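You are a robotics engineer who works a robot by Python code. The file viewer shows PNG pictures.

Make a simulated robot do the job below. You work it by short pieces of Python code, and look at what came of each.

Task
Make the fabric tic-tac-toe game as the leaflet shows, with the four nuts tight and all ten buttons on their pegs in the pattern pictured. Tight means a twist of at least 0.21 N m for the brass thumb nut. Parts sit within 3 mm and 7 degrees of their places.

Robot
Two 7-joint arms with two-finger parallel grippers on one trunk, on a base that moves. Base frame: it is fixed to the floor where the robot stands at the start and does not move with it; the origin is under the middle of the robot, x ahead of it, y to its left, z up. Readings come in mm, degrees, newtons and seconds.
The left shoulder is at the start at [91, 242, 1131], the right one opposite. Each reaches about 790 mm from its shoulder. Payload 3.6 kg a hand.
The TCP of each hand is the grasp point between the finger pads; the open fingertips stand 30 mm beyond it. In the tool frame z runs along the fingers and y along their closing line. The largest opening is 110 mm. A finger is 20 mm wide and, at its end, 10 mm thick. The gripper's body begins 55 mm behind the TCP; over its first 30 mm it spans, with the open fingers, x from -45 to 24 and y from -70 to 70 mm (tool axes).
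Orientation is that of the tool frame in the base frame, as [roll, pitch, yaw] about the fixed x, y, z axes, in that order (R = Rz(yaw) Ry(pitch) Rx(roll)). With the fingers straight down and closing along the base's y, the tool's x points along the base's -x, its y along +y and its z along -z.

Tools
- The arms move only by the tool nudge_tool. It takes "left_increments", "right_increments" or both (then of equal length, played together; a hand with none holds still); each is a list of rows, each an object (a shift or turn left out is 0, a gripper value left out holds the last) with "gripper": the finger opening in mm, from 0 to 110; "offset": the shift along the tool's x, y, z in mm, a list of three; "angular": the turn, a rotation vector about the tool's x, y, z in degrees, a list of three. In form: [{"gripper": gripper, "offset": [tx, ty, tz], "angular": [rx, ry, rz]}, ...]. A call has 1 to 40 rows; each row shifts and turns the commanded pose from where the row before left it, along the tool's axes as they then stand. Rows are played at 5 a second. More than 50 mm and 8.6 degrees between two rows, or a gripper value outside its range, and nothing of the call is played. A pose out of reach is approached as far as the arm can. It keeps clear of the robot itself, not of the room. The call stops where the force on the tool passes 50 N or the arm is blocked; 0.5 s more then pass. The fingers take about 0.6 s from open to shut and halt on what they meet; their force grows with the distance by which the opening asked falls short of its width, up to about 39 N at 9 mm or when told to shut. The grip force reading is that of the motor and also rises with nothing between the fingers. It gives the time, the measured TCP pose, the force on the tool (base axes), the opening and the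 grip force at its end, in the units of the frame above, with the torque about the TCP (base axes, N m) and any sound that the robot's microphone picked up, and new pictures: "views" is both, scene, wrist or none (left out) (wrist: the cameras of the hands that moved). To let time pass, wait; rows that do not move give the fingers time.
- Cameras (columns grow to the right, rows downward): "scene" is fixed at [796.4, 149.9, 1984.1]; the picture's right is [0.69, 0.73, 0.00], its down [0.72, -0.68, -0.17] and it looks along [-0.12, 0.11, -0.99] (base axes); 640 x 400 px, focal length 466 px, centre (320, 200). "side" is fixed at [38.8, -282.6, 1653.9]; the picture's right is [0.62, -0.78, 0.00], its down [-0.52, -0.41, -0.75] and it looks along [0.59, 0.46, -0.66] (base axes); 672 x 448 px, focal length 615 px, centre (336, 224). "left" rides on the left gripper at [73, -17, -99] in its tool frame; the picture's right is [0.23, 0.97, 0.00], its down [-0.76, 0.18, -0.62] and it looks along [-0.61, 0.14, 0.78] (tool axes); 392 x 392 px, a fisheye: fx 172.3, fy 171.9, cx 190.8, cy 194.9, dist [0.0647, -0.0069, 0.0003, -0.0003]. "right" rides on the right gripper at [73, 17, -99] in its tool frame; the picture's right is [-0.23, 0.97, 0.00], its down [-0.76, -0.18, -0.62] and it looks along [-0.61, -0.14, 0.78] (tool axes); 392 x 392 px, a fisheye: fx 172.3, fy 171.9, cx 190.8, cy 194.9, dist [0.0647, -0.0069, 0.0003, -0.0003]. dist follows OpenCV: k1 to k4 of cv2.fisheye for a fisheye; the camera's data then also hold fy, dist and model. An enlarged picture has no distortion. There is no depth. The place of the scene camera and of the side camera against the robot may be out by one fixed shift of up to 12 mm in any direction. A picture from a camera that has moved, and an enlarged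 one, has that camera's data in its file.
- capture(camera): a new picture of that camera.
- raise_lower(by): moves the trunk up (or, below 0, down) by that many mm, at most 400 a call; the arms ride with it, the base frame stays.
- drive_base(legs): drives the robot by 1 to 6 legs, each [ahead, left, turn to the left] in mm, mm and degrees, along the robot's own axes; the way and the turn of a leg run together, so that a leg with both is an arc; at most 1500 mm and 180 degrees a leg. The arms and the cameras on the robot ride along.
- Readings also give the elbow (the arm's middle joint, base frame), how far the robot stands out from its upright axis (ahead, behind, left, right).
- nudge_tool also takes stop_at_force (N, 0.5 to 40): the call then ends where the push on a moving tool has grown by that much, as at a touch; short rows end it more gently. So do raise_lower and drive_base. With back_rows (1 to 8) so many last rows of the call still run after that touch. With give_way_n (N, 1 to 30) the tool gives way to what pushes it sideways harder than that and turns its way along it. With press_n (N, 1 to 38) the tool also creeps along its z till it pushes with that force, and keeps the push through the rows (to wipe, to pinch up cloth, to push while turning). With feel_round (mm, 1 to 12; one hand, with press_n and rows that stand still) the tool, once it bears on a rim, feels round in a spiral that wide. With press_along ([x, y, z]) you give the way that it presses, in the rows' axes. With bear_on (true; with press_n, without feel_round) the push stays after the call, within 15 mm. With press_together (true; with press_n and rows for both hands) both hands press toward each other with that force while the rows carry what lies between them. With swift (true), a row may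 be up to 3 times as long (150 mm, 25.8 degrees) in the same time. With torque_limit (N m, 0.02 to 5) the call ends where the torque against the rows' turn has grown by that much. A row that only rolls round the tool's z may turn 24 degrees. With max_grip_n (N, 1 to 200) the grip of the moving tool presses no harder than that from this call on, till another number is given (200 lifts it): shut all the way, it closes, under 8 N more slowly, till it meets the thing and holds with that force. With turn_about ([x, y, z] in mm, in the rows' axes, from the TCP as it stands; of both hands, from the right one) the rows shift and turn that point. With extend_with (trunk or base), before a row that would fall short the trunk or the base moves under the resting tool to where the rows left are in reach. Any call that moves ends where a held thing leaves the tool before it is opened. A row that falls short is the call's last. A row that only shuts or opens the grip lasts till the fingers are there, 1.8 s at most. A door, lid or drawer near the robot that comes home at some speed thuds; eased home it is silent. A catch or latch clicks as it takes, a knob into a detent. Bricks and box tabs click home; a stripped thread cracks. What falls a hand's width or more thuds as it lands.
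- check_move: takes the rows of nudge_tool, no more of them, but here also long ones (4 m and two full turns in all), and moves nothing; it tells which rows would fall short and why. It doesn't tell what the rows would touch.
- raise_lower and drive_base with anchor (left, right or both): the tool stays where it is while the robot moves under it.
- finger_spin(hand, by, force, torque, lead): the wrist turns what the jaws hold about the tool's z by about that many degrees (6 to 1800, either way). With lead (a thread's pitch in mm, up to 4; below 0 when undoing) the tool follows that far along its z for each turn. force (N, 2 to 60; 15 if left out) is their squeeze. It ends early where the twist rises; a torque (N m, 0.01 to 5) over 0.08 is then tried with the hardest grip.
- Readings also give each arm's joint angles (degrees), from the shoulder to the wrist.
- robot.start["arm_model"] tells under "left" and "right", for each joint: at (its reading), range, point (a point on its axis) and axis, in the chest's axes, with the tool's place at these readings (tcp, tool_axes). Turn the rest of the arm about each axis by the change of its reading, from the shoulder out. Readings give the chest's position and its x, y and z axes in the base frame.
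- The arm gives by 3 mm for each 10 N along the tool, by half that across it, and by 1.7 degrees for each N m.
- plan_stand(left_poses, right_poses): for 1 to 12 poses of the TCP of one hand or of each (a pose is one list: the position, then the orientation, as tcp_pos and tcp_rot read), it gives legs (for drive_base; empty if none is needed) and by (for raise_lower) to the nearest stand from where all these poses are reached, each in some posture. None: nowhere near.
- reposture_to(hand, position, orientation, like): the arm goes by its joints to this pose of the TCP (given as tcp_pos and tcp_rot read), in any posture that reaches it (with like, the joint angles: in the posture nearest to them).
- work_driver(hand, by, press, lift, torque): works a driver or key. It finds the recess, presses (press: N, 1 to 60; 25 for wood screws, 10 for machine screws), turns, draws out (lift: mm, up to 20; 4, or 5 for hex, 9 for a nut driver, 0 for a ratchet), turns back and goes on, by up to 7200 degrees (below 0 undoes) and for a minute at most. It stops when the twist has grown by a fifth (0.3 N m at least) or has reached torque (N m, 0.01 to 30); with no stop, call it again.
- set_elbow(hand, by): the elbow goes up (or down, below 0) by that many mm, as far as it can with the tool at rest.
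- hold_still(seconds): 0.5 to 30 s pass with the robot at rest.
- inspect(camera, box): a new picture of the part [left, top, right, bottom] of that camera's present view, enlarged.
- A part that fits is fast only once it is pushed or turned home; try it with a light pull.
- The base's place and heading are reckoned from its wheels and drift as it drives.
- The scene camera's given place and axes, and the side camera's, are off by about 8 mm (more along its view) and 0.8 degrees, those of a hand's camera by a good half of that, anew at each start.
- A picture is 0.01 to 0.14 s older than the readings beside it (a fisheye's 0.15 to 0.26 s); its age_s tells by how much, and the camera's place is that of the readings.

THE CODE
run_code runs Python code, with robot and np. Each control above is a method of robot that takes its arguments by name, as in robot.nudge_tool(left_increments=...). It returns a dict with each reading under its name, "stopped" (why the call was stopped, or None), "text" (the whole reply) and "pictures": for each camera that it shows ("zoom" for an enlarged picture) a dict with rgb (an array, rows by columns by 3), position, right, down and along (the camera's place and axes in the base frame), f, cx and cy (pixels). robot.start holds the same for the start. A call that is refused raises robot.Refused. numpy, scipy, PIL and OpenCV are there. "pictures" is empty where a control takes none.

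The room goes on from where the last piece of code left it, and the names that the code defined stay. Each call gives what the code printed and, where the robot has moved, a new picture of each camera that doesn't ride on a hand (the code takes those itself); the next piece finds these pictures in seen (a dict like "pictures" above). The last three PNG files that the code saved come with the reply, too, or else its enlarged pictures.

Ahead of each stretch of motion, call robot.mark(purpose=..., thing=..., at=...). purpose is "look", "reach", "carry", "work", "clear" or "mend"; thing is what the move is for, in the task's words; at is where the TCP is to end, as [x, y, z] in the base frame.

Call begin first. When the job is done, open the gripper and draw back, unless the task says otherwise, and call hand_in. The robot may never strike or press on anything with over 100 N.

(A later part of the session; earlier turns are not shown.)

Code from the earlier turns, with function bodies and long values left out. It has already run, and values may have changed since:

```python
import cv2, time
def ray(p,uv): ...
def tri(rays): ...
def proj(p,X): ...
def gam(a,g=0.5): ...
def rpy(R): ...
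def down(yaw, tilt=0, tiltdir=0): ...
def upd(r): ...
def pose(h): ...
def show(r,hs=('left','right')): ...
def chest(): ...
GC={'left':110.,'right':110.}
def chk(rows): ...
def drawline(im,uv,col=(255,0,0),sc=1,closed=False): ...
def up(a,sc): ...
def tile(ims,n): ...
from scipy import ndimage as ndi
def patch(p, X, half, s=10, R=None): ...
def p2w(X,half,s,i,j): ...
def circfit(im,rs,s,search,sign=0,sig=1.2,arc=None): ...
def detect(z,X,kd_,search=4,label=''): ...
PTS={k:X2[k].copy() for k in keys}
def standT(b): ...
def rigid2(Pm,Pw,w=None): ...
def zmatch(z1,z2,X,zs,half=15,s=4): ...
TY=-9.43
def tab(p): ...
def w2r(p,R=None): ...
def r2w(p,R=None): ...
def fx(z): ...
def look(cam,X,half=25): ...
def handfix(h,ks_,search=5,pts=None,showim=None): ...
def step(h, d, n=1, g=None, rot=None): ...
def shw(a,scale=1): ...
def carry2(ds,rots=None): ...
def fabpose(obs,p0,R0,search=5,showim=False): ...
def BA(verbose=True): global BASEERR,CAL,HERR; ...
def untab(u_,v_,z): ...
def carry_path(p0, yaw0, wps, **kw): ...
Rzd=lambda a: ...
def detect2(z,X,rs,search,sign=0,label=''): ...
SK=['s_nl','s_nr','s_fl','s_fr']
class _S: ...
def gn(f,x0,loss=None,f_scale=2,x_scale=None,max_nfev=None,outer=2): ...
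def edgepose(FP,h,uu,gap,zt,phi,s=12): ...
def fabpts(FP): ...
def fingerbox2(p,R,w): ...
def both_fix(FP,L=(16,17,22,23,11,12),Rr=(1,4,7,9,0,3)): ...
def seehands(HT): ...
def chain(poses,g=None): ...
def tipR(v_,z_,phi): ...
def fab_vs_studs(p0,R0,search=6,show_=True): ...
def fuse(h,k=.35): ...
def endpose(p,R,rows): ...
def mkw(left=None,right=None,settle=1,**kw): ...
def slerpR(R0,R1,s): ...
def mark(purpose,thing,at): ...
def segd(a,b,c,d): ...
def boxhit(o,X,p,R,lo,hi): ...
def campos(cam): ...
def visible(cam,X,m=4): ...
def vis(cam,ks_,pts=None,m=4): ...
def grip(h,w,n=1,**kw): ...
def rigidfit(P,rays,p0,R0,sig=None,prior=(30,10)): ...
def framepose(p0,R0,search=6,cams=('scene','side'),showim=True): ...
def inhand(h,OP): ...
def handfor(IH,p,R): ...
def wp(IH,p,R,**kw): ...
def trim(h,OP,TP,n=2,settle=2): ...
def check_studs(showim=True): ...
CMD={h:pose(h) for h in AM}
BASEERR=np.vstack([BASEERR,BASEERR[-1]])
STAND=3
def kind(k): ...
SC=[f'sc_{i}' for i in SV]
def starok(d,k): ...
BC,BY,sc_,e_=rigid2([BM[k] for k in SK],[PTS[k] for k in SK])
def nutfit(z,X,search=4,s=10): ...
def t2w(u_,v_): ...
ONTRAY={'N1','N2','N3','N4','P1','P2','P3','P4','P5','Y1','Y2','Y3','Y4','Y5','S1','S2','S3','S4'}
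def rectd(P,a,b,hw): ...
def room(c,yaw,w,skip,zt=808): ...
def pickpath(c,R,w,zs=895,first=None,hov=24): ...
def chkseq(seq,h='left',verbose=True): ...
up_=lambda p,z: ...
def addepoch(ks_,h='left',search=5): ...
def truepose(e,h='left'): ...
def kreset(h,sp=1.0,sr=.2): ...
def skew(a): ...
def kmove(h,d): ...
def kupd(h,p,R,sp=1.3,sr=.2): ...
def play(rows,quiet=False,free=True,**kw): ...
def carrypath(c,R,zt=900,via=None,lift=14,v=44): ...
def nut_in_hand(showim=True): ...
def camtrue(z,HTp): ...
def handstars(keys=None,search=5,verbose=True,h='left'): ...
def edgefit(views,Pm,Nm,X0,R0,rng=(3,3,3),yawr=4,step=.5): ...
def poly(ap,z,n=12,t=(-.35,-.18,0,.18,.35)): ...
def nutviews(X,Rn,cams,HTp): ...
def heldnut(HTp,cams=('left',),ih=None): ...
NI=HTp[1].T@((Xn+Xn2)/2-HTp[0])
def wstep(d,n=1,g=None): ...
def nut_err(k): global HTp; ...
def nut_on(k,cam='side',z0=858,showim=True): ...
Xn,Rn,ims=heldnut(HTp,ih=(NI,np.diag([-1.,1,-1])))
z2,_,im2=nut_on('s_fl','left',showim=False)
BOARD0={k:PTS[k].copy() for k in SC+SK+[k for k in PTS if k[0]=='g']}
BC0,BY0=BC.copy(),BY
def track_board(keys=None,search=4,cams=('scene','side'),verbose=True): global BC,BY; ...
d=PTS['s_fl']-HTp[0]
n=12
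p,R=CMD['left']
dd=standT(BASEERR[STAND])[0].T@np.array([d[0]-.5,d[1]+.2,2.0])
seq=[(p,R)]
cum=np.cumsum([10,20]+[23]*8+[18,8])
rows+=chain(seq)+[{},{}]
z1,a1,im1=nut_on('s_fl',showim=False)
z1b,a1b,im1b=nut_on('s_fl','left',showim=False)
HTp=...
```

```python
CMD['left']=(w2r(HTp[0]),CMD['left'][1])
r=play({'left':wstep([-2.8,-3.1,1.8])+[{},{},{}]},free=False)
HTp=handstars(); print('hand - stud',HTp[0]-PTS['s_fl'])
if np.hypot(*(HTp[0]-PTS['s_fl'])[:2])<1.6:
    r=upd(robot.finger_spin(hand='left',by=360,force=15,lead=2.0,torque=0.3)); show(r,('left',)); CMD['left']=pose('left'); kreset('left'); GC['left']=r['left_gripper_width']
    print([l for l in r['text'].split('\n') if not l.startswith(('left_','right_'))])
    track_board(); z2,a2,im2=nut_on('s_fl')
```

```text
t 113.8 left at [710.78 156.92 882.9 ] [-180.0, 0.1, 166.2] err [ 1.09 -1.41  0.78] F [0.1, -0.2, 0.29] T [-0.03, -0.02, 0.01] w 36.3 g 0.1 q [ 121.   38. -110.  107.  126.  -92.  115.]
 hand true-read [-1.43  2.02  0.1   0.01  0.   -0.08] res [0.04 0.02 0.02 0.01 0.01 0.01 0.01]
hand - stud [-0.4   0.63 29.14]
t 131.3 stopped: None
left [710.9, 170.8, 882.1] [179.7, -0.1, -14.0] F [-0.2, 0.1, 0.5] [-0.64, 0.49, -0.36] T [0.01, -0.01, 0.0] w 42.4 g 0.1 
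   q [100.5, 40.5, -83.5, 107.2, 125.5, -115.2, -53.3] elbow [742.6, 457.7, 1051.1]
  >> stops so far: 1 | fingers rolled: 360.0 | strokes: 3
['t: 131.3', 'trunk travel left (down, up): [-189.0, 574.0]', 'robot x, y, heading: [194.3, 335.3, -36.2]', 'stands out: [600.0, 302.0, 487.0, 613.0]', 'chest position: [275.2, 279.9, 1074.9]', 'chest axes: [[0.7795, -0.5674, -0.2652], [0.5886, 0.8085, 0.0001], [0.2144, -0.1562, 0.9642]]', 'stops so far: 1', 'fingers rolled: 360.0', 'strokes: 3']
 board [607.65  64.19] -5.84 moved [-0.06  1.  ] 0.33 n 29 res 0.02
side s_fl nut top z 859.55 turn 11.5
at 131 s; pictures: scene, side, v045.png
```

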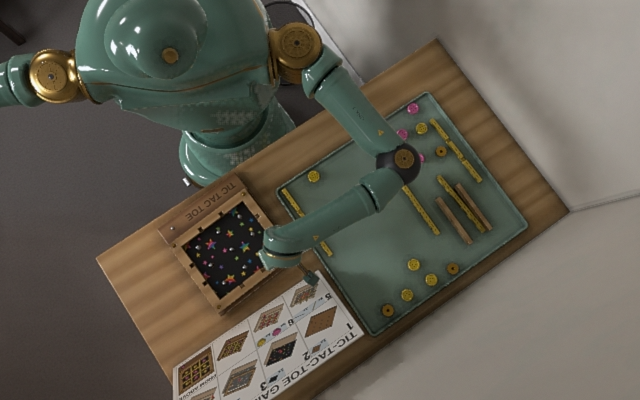

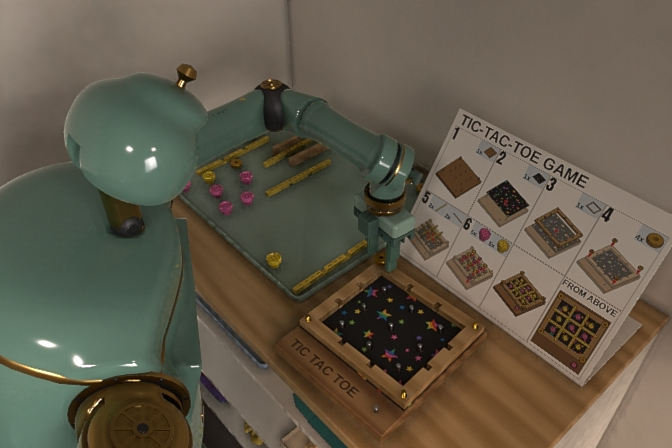

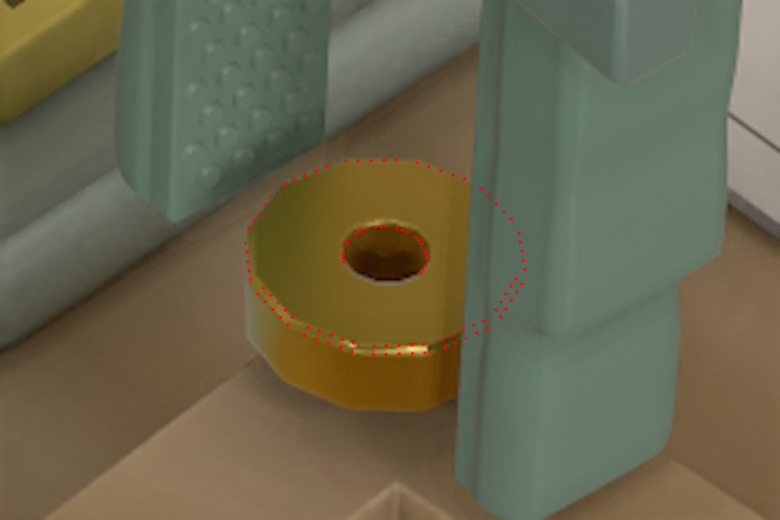

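```python
def spin(by,lead=1.5,torque=.3,force=15):
    r=upd(robot.finger_spin(hand='left',by=by,force=force,lead=lead,torque=torque)); show(r,('left',)); CMD['left']=pose('left'); kreset('left'); GC['left']=r['left_gripper_width']; return r
r=spin(1800)
track_board(); z2,a2,im2=nut_on('s_fl'); print('hand',r2w(pose('left')[0])-PTS['s_fl'])
```

```text
t 195.6 stopped: the twist at the wrist rose to the torque asked for
left [709.7, 172.4, 879.0] [179.9, -0.1, -72.7] F [0.3, 0.1, 0.3] [0.0, -0.22, 0.08] T [0.01, -0.02, 0.01] w 40.1 g 0.2 
   q [96.2, 40.0, -78.6, 107.2, 125.8, -120.0, -109.6] elbow [743.3, 456.4, 1034.3]
  >> stops so far: 1 | fingers rolled: 951.0 | strokes: 8 | stopped: the twist at the wrist rose to the torque asked for
 board [607.46  65.18] -5.55 moved [-0.25  2.  ] 0.62 n 29 res 0.02
side s_fl nut top z 856.3 turn 13.0
hand [ 0.04  0.37 25.15]
at 196 s; pictures: scene, side, v046.png
```

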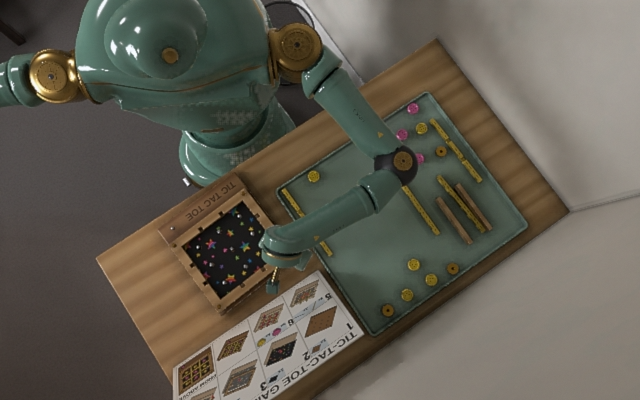

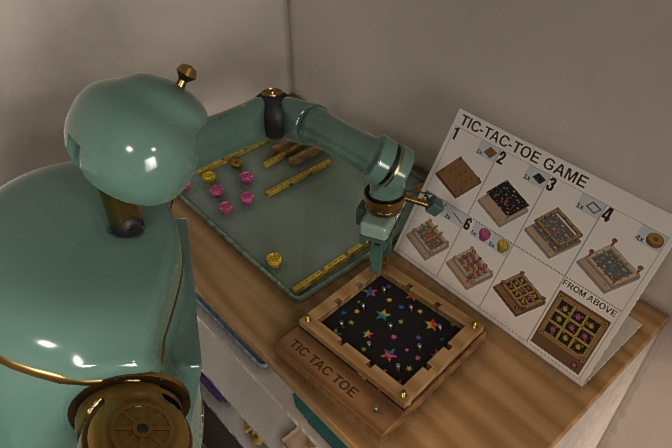

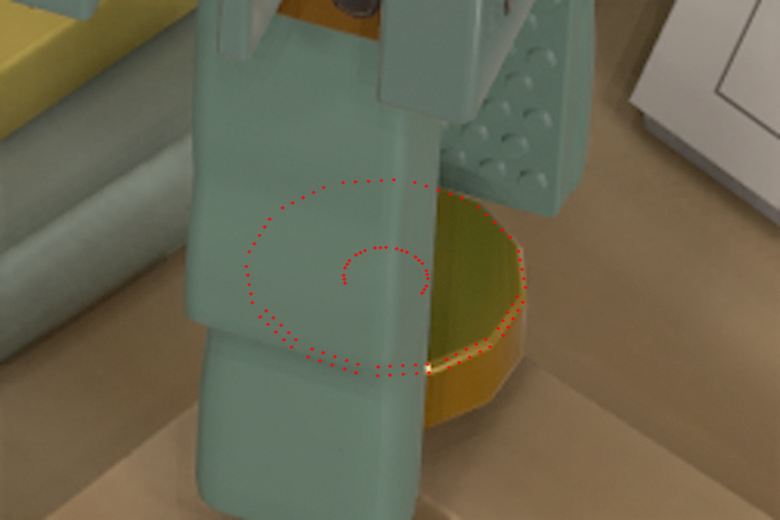

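```python
def bw(a,b,z): return np.r_[BC,z]+Rzd(BY)@[a,b,0]
for ab in [(-86,31),(-86,-31),(27,-98),(-27,-98)]:
    X=bw(*ab,841); za,zb=look('scene',X,24),look('side',X,24)
    # outer top edge of the frame near this notch, in both pictures
    print(ab,zmatch(za,zb,X,np.arange(836,847,.2),9,8))
ims=[]
X=bw(-103,-115,835); z=look('side',X,22); q=fx(z); im=up(gam(z['rgb'],.6),1.5)
for zz,c in[(824,(0,255,255)),(828.5,(255,255,0)),(840.5,(255,0,0)),(842.5,(0,255,0))]:
    drawline(im,proj(q,np.array([bw(-103,-95,zz),bw(-103,-115,zz),bw(-83,-115,zz)])),c,1.5)
ims.append(im)
z=look('side',PTS['N1']-[0,0,6],22) if visible('side',PTS['N1']) else look('side',PTS['N4']-[0,0,6],22); ims.append(up(gam(z['rgb'],.5),1.3))
shw(tile(ims,2))
HTp=handstars(); z2,a2,im2=nut_on('s_fl','left',showim=False); z=look('left',PTS['s_fl']-[0,0,6],26); shw(tile([im2,up(gam(z['rgb'],.5),1.8)],2))
```

```text
(-86, 31) (np.float64(842.4000000000015), np.float64(0.3))
(-86, -31) (np.float64(842.4000000000015), np.float64(0.28))
(27, -98) (np.float64(842.2000000000014), np.float64(0.34))
(-27, -98) (np.float64(842.4000000000015), np.float64(0.33))
 hand true-read [-0.26  0.07  1.29 -0.01  0.06  0.01] res [0.02 0.03 0.03 0.03 0.09 0.03 1.18 0.11 0.08]
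left s_fl nut top z 856.8 turn 19.0
at 196 s; pictures: v048.png
```

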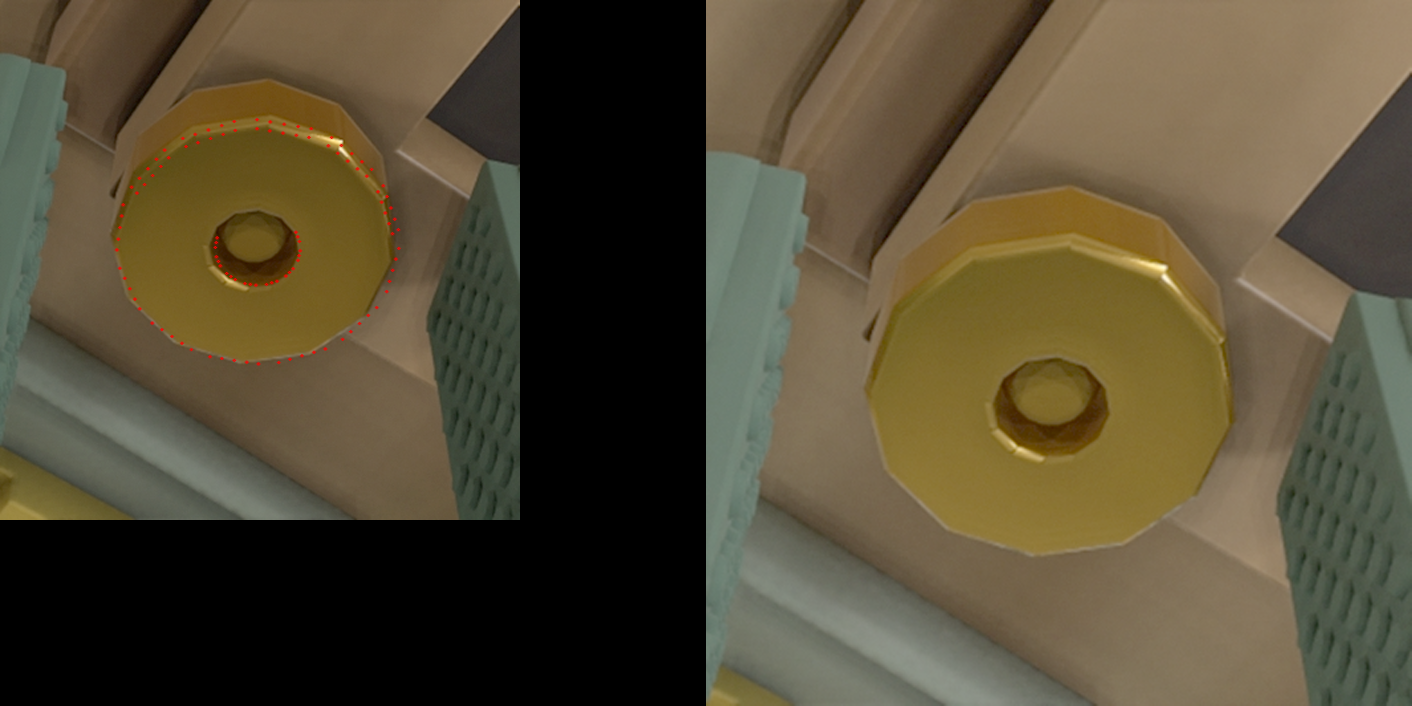

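View /workdir/runs/start0/v047.png

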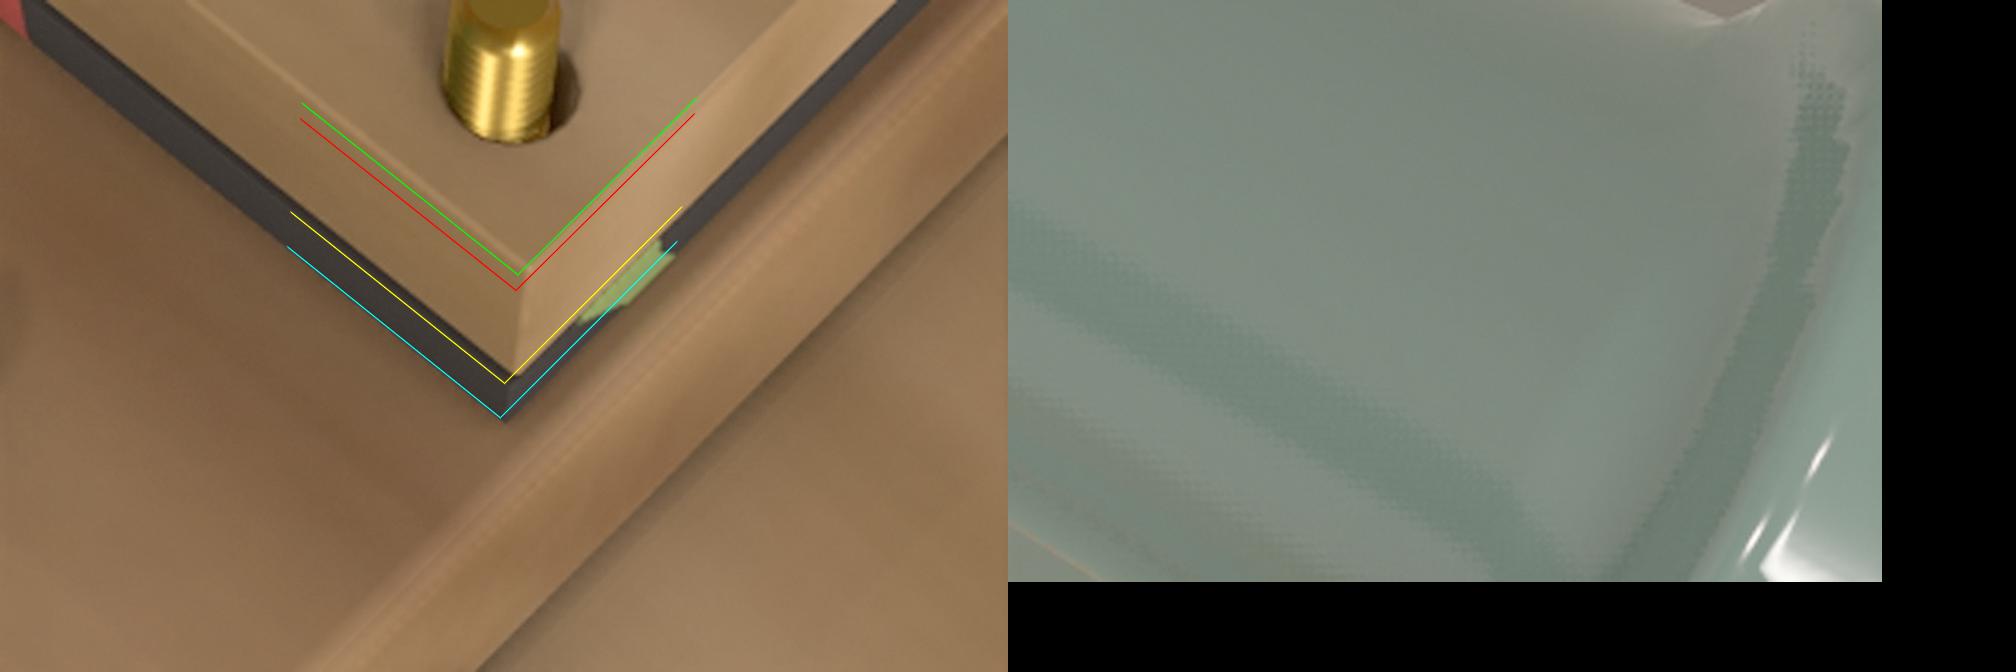

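```python
ZFL=804.6; ONTRAY.discard('N2'); NH=14.3
def yawof(R): return (rpy(R)[2]+360)%360-180
def path_yaw(pts,y0,y1,tilt=0):
    """waypoints with the yaw spread by distance over the level legs; yaws unwrapped"""
    W=[]; 
    for w in pts:
        w=dict(w); f=w.pop('f',None)
        if f is not None: w['R']=down(y0+(y1-y0)*f,tilt*f,TY)
        W.append(w)
    return W
def cur_yaw(near):
    y=yawof(r2w(*CMD['left'])[1]); return y+360*round((near-y)/360)
def go_pick(c,yaw,w,y0near,zt=905,via=None,tilt=0,hov=22,lift=22):
    p0,_=r2w(*CMD['left']); y0=cur_yaw(y0near); mid=(p0+c)/2 if via is None else np.array(via,float)
    W=path_yaw([dict(p=p0+[0,0,lift],f=0.0,v=16,r=0),dict(p=up_(p0,max(zt,p0[2]+lift+8)),f=.06,r=30),dict(p=up_(mid,zt),f=.55,r=90),dict(p=up_(c,zt-8),f=1,g=w,r=35),dict(p=c+[0,0,hov],v=24,r=0),dict(p=c,v=9)],y0,yaw,tilt)
    return mkw(left=W,settle=3)
TRAYK=['P1','P2','P3','P4','P5','Y1','Y3','Y4','Y5','N1','N3','N4']
def nut_at_grip(k):
    """true hand pose from the parts in view, and the nut in tool axes"""
    global HTp
    HTp=handstars([a for a in TRAYK if a in ONTRAY]); t=HTp[1].T@(PTS[k]-HTp[0]); print(' nut top in tool',t); return t
gp=up_(PTS['N1'],839.5); rows=go_pick(gp,-87,39,-253)
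mark('reach','brass thumb nut',gp)
if chk(rows):
    r=play(rows); t=nut_at_grip('N1'); shw(gam(look('left',PTS['N1'],35)['rgb'],.6))
```

```text
33 rows: every row is in reach
t 202.3 left at [791.01 622.32 837.2 ] [-180.0, 0.0, 94.2] err [ 0.89 -1.04 -2.3 ] F [-0.17, -0.05, 0.14] T [0.0, 0.0, 0.02] w 39.2 g 0.1 q [ 107.  114.  -98.  110.  118. -101.  -23.]
 hand true-read [ 0.51  0.02  0.34 -0.01 -0.02 -0.09] res [0.05 0.05 0.02]
 nut top in tool [ 1.11 -1.34 18.76]
at 202 s; pictures: scene, side, v049.png
```

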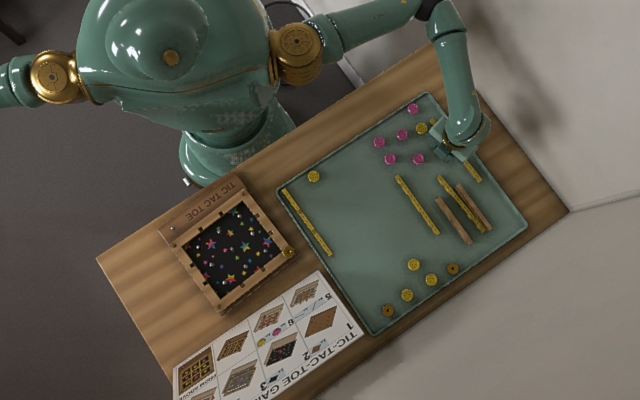

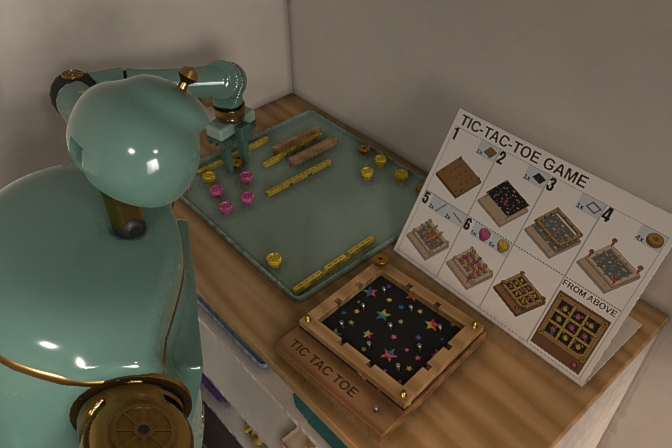

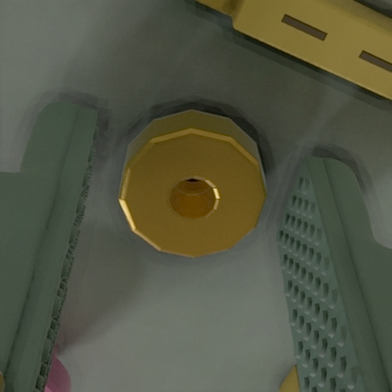

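```python
def close_on(t,zt=None,force=20):
    kupd('left',*w2r(*HTp),sp=1.0)
    row={'offset':[float(t[0]),float(t[1]),0. if zt is None else float(t[2]-zt)]}
    return play({'left':([row] if np.linalg.norm(row['offset'])>.7 else [])+[{'gripper':0.}]},free=False,max_grip_n=force)
def go_place(c,yaw,y0near,zt=905,via=None,lift=14,tilt=None,R1=None):
    p0,R0=r2w(*CMD['left']); y0=cur_yaw(y0near); mid=(p0+c)/2 if via is None else np.array(via,float); Rz_=lambda f: Rzd((yaw-y0)*f)@R0
    R1=Rz_(1) if R1 is None else R1
    W=[dict(p=p0+[0,0,lift],v=12,r=0),dict(p=up_(p0,zt),R=Rz_(.06),v=26,r=35),dict(p=up_(mid,zt),R=Rz_(.55),r=90),dict(p=up_(c,zt),R=R1,r=12),dict(p=c,v=6)]
    return mkw(left=W,settle=3)
def nut_err(k):
    global HTp
    HTp=handstars(); X=HTp[0]+HTp[1]@NI-[0,0,NH]; e=X-PTS[k]; print(' nut bottom - stud tip',e); return e
track_board()
sp=up_(PTS['s_nr'],891); mark('carry','brass thumb nut',sp)
r=close_on(t); ONTRAY.discard('N1')
rows=go_place(sp,-115,-87,via=[700,260,0],R1=down(-115))
if chk(rows):
    r=play(rows); HTp=handstars(); kupd('left',*w2r(*HTp),sp=1.0)
    Xn,Rn,ims=heldnut(HTp,ih=(np.array([0,0,18.8]),np.diag([-1.,1,-1]))); NI=HTp[1].T@(Xn-HTp[0]); e=Xn-[0,0,NH]-PTS['s_nr']; print(e)
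    shw(tile(ims+[gam(look('side',PTS['s_nr']+[0,0,4],30)['rgb'],.6)],2))
```

```text
board [607.46  65.18] -5.55 moved [-0.25  2.  ] 0.62 n 31 res 0.02
t 203.9 left at [789.91 622.74 838.9 ] [-179.9, 0.0, 94.2] err [ 0.4  -0.98  0.99] F [-0.5, -0.5, 1.9] T [0.01, 0.03, 0.02] w 25.4 g 18.9 q [ 107.  114.  -98.  110.  118. -101.  -23.]
27 rows: every row is in reach
t 209.4 left at [505.89 -29.72 891.6 ] [-179.9, 0.0, 66.2] err [ 0.01 -0.28  0.6 ] F [-0.1, 0.14, -0.5] T [0.01, 0.02, -0.03] w 25.4 g 19.1 q [ 105.   -5.  -88.   82.  126. -112.   47.]
 hand true-read [ 0.46 -1.64  0.35 -0.03 -0.02 -0.06] res [0.06 0.04 0.01 0.02 0.02 0.02 0.01 0.03]
('left',) nut top [505.55 -31.89 869.37] in tool [-0.81 -0.48 22.58]
[-0.34 -2.45  1.21]
at 209 s; pictures: scene, side, v050.png
```

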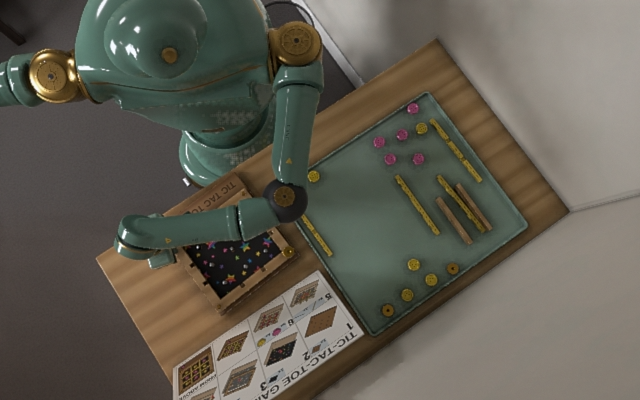

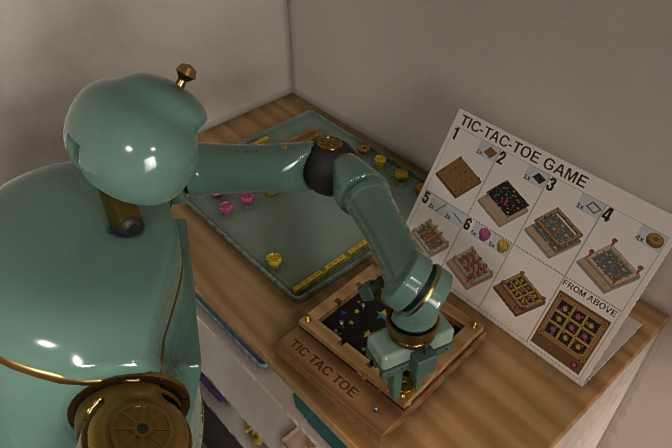

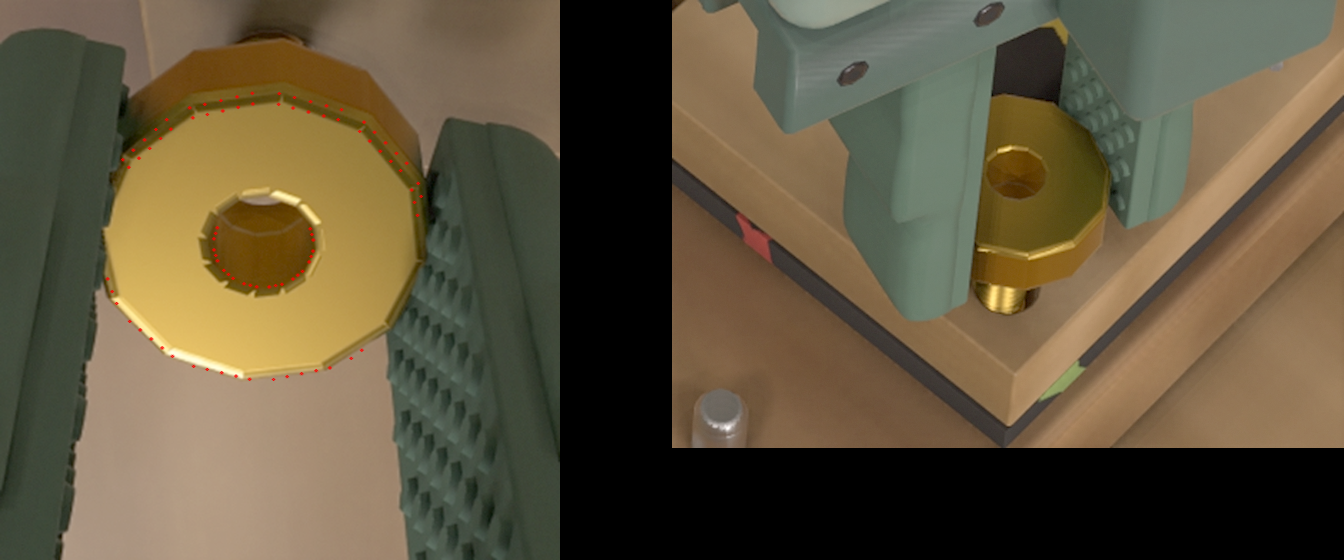

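```python
def holeray(cam,X,search=4):
    z=look(cam,X,18); q=camtrue(z,HTp) if cam=='left' else fx(z); s=12; half=8+search; im=patch(q,X,half,s)
    g=ndi.gaussian_filter(np.log(im.astype(float)+12),(1.2,1.2,0)); 
    s1,i,j,r_=circfit(im,[4.15],s,search,0); W=p2w(X,half,s,i,j); v=gam(im,.6).copy()
    for rr in(4.15,5.0): cv2.circle(v,(int(j*16),int(i*16)),int(rr*s*16),(255,0,0),1,cv2.LINE_AA,4)
    return ray(q,proj(q,W)[0]),v
X=HTp[0]+HTp[1]@[0,0,20.5]; (ra,va),(rb,vb)=holeray('left',X),holeray('side',X)
Xh,e_=tri([ra,rb]); print(Xh,e_,'in tool',HTp[1].T@(Xh-HTp[0]),Xh-PTS['s_nr'])
z=look('left',Xh,21); im=gam(patch(camtrue(z,HTp),Xh+[0,0,.5],16,24,HTp[1]@np.diag([-1.,1,-1])),.7).copy()
for k in range(-16,17): cv2.line(im,(384+k*24,376),(384+k*24,392 if k%5 else 402),(255,0,0),1); cv2.line(im,(376,384+k*24),(392 if k%5 else 402,384+k*24),(255,0,0),1)
shw(np.hstack([im,np.vstack([cv2.resize(va,(384,384)),cv2.resize(vb,(384,385))])]))
```

```text
[505.95 -30.11 871.51] [np.float64(0.1897840114898352), np.float64(0.1897840114898745)] in tool [ 0.96 -0.87 20.45] [ 0.06 -0.68 17.64]
at 209 s; pictures: v051.png
```

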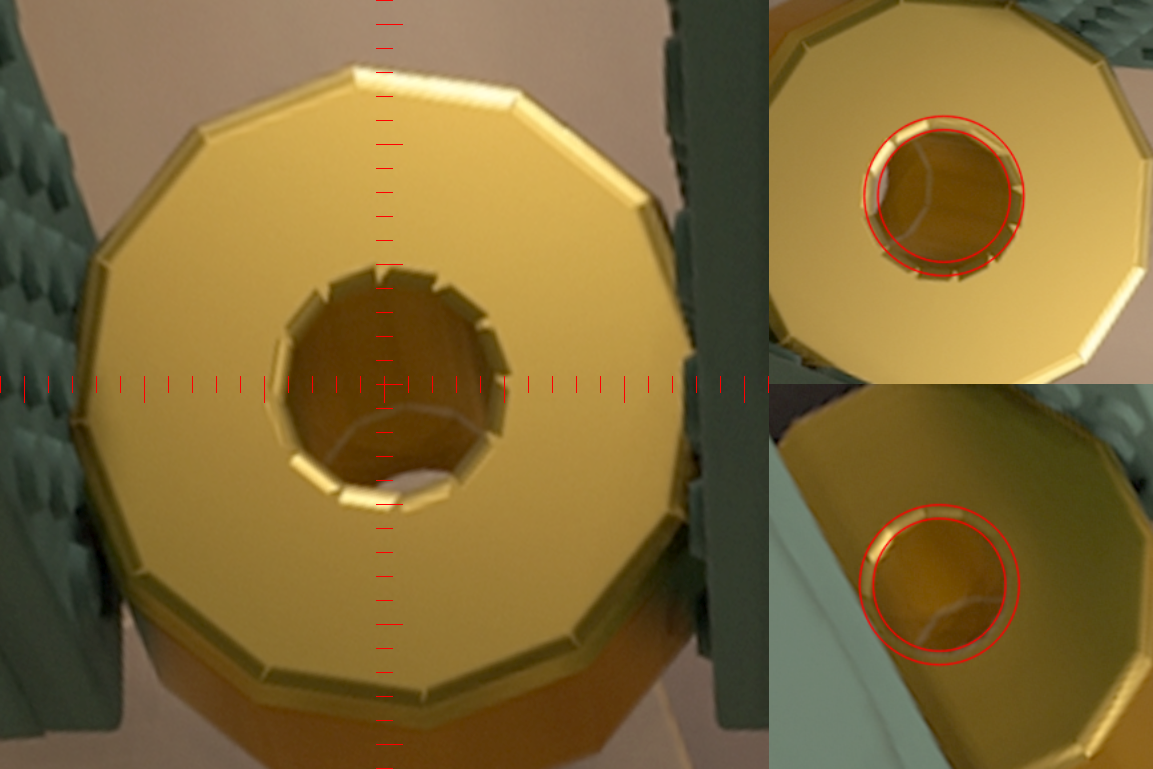

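```python
NI=HTp[1].T@(Xh-HTp[0]); mark('work','brass thumb nut',up_(PTS['s_nr'],877))
def seat_nut(k,e):
    r=play({'left':wstep([-e[0]*.8,-e[1]*.8,-1.5])+wstep([0,0,-12],8)},free=False,stop_at_force=4)
    r=upd(robot.hold_still(seconds=.5)); print(' F',r['left_mean force'])
    e=nut_err(k); print(' hand - stud',HTp[0]-PTS[k]); return e
e=seat_nut('s_nr',Xh-PTS['s_nr'])
shw(tile([up(gam(look('left',PTS['s_nr']+[0,0,8],22)['rgb'],.6),1.14),gam(look('side',PTS['s_nr']+[0,0,4],30)['rgb'],.6)],2))
```

```text
t 211.5 left at [505.07 -30.5  881.4 ] [-179.9, 0.0, 66.2] err None F [1.0, -0.7, -1.1] T [-0.02, 0.01, -0.03] w 25.4 g 18.8 q [ 103.   -5.  -87.   82.  124. -113.   47.]
  >> stopped in row 8 (left hand): the force on the tool changed by as much as was asked; the commanded pose now lies on the row's line, as far along as the tool got
 F [1.61, -0.11, -0.99]
 hand true-read [-0.36 -0.55 -0.06 -0.03 -0.03 -0.07] res [0.04 0.03 0.03 0.03 0.06 0.03 0.03 0.07]
 nut bottom - stud tip [-1.58 -0.37 -7.26]
 hand - stud [-1.18 -1.62 27.48]
at 212 s; pictures: scene, side, v052.png
```

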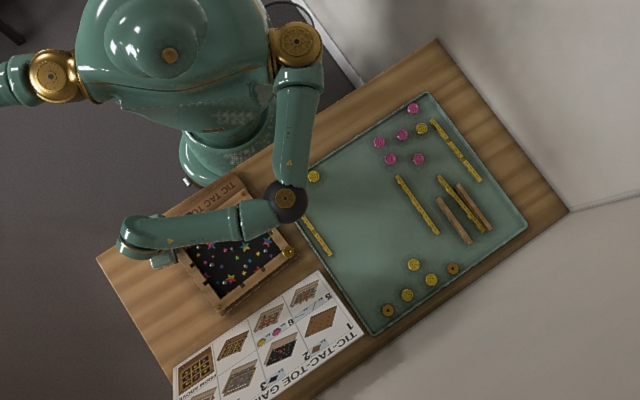

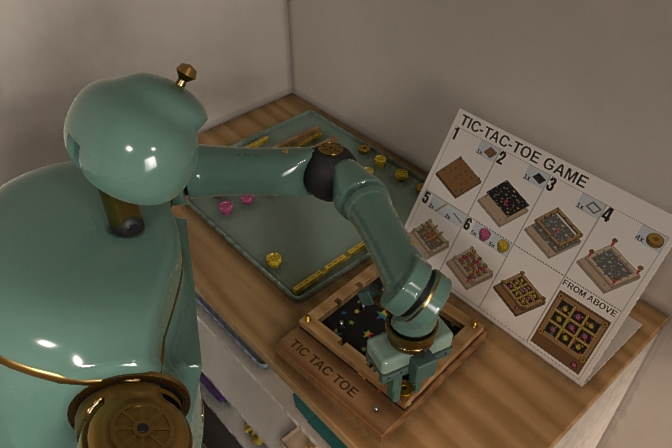

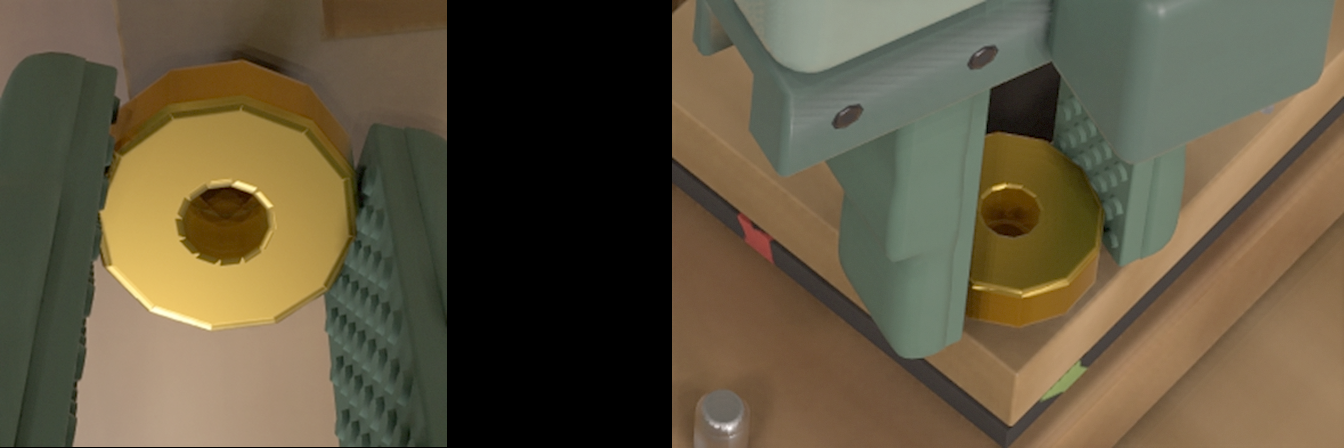

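```python
import inspect as _i
print(pose('left'))
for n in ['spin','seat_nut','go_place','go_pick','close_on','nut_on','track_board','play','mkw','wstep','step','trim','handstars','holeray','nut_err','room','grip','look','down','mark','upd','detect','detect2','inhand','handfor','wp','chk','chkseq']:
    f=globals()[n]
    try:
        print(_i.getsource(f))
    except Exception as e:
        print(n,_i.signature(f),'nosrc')
```

```text
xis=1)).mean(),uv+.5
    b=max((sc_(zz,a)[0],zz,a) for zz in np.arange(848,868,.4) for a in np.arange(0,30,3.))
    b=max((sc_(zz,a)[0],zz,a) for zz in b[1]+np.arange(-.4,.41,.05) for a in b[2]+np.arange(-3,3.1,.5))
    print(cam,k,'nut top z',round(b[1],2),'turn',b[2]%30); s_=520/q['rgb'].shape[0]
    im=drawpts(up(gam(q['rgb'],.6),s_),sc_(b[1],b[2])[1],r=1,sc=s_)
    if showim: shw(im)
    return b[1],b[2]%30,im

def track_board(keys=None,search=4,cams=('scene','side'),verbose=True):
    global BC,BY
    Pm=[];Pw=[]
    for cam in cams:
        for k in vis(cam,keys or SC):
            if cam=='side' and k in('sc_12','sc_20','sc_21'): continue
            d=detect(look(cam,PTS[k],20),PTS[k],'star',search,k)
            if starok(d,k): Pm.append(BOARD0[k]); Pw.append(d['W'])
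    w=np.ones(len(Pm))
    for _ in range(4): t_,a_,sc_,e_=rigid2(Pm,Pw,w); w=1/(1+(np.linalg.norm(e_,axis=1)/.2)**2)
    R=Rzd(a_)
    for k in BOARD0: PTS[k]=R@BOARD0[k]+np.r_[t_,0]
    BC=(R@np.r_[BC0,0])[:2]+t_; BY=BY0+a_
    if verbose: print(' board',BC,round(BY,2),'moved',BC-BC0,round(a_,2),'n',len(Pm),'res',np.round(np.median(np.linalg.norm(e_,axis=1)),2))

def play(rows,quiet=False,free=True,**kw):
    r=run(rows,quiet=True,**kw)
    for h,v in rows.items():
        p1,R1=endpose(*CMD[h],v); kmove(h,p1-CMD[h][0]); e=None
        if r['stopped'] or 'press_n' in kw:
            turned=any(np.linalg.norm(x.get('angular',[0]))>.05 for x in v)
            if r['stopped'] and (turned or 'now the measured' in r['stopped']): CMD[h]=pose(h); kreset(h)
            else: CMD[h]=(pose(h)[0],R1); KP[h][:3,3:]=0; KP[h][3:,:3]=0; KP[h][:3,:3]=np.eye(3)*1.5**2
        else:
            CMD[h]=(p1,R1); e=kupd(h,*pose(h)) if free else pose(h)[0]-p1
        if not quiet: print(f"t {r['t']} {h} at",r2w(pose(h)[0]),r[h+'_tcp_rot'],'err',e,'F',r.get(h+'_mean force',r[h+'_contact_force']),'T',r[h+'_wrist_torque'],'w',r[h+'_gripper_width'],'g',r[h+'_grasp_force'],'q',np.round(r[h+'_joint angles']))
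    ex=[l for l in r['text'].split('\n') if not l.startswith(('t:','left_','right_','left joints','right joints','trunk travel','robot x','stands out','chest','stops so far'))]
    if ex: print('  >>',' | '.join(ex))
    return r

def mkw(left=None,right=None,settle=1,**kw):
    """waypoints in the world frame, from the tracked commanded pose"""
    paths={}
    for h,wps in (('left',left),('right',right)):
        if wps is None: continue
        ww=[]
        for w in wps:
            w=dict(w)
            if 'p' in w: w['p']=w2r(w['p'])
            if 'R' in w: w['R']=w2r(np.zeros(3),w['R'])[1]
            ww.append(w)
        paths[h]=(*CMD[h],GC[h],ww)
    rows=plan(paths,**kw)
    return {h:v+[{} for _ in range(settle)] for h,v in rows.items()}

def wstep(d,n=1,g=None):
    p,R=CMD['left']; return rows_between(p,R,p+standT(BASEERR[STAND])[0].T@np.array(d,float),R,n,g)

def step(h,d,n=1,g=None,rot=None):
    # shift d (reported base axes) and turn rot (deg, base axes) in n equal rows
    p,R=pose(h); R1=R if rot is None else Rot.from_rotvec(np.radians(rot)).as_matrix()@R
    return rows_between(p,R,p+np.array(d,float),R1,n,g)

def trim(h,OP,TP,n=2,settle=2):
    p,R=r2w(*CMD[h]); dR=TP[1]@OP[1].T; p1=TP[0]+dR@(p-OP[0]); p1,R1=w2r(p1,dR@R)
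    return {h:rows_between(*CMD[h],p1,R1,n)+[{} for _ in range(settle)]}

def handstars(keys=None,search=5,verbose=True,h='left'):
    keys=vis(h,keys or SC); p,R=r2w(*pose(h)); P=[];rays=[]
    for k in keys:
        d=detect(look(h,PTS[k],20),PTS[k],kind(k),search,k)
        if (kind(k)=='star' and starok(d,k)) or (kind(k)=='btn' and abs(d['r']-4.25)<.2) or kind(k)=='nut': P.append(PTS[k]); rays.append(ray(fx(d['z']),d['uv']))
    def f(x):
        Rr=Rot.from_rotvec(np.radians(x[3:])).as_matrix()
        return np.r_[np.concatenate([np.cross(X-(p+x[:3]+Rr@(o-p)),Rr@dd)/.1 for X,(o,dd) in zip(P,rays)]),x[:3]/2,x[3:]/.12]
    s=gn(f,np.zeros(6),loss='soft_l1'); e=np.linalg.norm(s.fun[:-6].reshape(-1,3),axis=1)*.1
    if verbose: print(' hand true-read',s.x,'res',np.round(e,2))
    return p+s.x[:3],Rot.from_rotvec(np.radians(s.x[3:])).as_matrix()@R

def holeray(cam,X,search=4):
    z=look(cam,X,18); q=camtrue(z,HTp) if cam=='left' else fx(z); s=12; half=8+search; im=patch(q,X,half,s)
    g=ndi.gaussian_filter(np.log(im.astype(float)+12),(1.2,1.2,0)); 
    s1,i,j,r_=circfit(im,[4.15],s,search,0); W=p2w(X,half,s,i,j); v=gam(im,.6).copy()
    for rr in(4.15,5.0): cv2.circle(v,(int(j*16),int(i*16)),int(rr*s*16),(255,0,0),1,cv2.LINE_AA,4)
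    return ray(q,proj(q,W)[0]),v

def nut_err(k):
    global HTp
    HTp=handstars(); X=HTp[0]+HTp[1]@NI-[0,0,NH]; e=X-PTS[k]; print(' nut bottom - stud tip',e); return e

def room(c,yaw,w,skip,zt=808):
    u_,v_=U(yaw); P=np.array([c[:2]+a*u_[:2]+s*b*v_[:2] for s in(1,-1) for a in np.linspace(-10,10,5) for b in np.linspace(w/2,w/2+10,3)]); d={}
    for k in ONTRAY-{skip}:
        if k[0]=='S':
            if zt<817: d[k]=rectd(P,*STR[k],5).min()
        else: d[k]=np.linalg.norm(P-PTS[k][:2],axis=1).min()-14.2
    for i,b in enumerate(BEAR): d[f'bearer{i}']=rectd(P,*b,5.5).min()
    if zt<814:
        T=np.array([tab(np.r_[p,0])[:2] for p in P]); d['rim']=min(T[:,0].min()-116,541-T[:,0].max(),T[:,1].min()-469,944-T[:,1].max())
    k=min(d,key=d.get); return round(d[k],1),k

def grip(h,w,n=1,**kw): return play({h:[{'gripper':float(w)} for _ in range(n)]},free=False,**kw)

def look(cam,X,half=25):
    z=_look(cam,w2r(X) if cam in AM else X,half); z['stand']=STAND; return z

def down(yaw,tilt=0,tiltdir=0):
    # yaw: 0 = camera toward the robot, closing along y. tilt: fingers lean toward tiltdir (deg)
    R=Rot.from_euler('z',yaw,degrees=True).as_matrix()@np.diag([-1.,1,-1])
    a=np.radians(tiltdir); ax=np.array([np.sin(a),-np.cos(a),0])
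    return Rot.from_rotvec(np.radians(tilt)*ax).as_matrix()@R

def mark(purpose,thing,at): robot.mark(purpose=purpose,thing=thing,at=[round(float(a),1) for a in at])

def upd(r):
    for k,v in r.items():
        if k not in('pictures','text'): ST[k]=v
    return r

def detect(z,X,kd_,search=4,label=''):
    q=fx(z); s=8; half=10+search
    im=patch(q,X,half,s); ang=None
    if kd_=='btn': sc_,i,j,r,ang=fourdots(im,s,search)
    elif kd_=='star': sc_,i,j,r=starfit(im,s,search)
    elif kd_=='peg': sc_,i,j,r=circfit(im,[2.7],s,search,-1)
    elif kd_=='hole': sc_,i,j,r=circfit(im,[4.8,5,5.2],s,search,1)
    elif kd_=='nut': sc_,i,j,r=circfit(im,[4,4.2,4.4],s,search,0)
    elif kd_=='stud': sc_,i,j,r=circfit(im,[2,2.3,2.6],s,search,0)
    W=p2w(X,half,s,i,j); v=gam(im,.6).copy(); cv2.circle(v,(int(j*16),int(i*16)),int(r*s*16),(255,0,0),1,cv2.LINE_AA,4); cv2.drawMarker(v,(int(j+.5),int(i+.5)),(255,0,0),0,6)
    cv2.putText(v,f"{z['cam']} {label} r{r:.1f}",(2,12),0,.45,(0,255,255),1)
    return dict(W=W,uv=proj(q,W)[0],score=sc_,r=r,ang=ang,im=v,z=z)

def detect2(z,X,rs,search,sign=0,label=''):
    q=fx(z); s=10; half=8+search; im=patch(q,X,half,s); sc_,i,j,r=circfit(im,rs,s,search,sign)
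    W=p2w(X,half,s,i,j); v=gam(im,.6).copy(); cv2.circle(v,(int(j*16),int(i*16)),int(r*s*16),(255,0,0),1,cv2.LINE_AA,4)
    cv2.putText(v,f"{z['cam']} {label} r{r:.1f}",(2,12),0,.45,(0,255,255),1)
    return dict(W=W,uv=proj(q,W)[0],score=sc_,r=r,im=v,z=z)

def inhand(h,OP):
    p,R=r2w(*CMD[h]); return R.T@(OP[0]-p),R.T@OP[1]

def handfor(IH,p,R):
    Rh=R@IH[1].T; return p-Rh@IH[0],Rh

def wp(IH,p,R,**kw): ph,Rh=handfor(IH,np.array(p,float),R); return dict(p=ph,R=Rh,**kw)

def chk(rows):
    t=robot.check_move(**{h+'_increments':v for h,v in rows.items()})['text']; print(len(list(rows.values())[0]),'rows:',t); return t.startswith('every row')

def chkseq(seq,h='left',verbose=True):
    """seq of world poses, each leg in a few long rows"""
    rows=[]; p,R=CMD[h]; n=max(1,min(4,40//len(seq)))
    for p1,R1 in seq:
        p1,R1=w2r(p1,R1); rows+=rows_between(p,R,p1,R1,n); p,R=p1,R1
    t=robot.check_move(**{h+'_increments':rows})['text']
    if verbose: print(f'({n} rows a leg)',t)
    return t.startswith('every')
at 212 s; pictures: none, as the robot has not moved
```

```python
print(pose('left'))
```

```text
(array([509.2, -22. , 881.4]), array([[ 0.4 ,  0.91, -0.  ],
       [ 0.91, -0.4 ,  0.  ],
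       [ 0.  , -0.  , -1.  ]]))
at 212 s; pictures: none, as the robot has not moved
```

```python
mark('work','brass thumb nut',PTS['s_nr']+[0,0,23])
r=play({'left':wstep([1.0,1.3,0],1)+[{}]},free=False)
r=spin(1800,lead=1.25,torque=.3)
print(r['text'][:400])
nut_on('s_nr')
```

```text
t 212.4 left at [505.07 -30.5  881.4 ] [-179.9, 0.1, 66.2] err [-0.98 -1.32  0.  ] F [-0.8, -5.0, -1.8] T [-0.03, -0.01, -0.02] w 25.4 g 19.5 q [ 103.   -5.  -87.   83.  124. -113.   47.]
t 270.7 stopped: None
left [511.3, -17.6, 879.8] [-179.1, 0.8, -155.2] F [-0.5, 0.3, 0.4] [0.37, -0.49, -0.31] T [-0.02, 0.0, 0.02] w 40.3 g 0.0 
   q [89.6, -7.3, -72.8, 83.8, 121.5, -136.1, -162.3] elbow [632.0, 235.4, 996.7]
  >> stops so far: 1 | fingers rolled: 1120.0 | strokes: 7
t: 270.7
left_tcp_pos: [511.3, -17.6, 879.8]
left_tcp_rot: [-179.1, 0.8, -155.2]
left_contact_force: [-0.5, 0.3, 0.4]
left_mean force: [0.37, -0.49, -0.31]
left_wrist_torque: [-0.02, 0.0, 0.02]
left_gripper_width: 40.3
left_grasp_force: 0.0
left_joint angles: [89.6, -7.3, -72.8, 83.8, 121.5, -136.1, -162.3]
left_elbow: [632.0, 235.4, 996.7]
right_tcp_pos: [225.0, -315.3, 1021.4]
right_tcp_rot: [17
side s_nr nut top z 859.15 turn 17.5
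at 271 s; pictures: scene, side, v053.png
```

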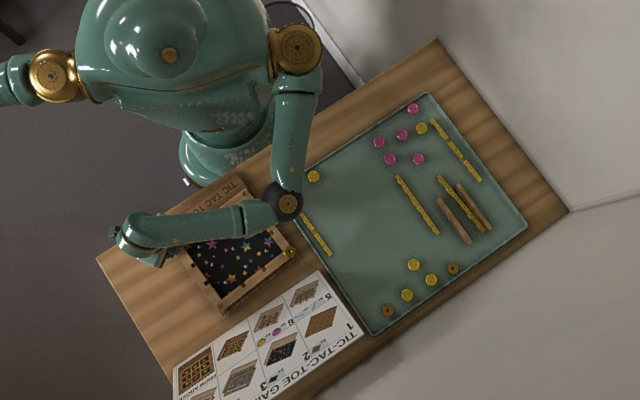

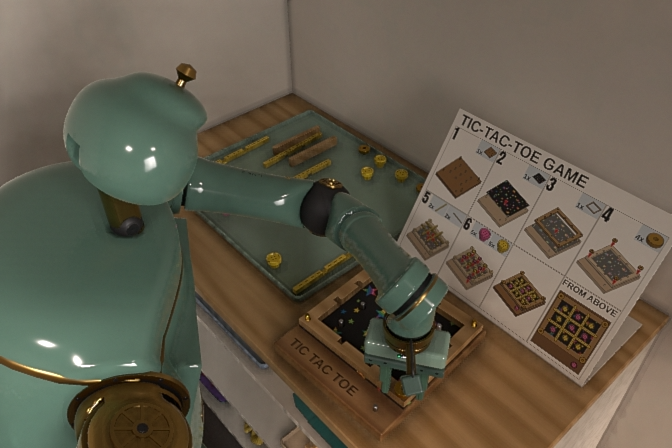

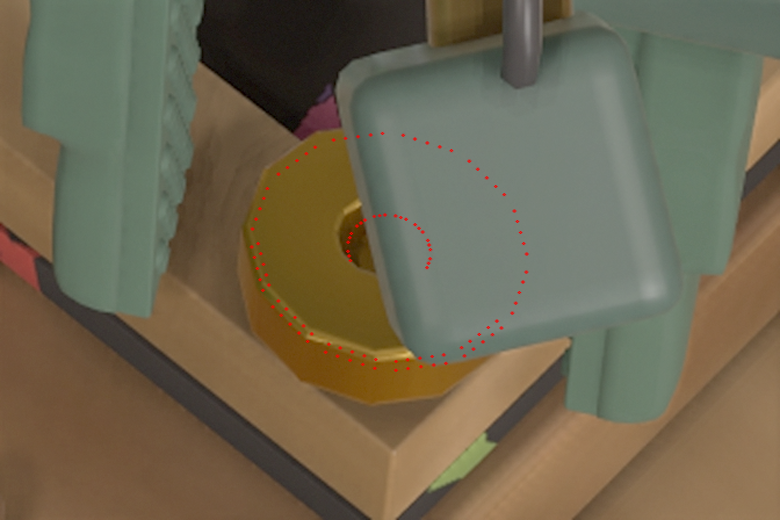

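```python
print(r['text'][400:])
track_board()
HTp=handstars(); print(HTp[0]-PTS['s_nr'])
a=nut_on('s_nr','left',showim=False); b=nut_on('s_nr','side',showim=False)
shw(np.hstack([a[2],b[2]]))
```

```text
9.9, -0.2, -45.8]
right_contact_force: [0.3, -0.8, -0.5]
right_mean force: [0.09, 0.03, 0.14]
right_wrist_torque: [0.0, -0.01, -0.03]
right_gripper_width: 75.2
right_grasp_force: 0.0
right_joint angles: [81.4, 88.2, -39.0, 103.3, -152.7, 157.7, -42.6]
right_elbow: [-7.8, -200.8, 1078.6]
trunk travel left (down, up): [-189.0, 574.0]
robot x, y, heading: [194.2, 335.3, -36.2]
stands out: [522.0, 302.0, 301.0, 613.0]
chest position: [274.1, 278.6, 1077.5]
chest axes: [[0.7797, -0.5675, -0.2645], [0.5886, 0.8085, 0.0003], [0.2137, -0.1559, 0.9644]]
stops so far: 1
fingers rolled: 1120.0
strokes: 7
 board [608.97  66.92] -5.59 moved [1.26 3.73] 0.59 n 12 res 0.02
 hand true-read [-0.82  0.51 -0.4   0.    0.    0.  ] res [0.]
[-0.91  2.01 25.54]
left s_nr nut top z 857.9 turn 16.0
side s_nr nut top z 857.45 turn 17.0
at 271 s; pictures: v054.png
```

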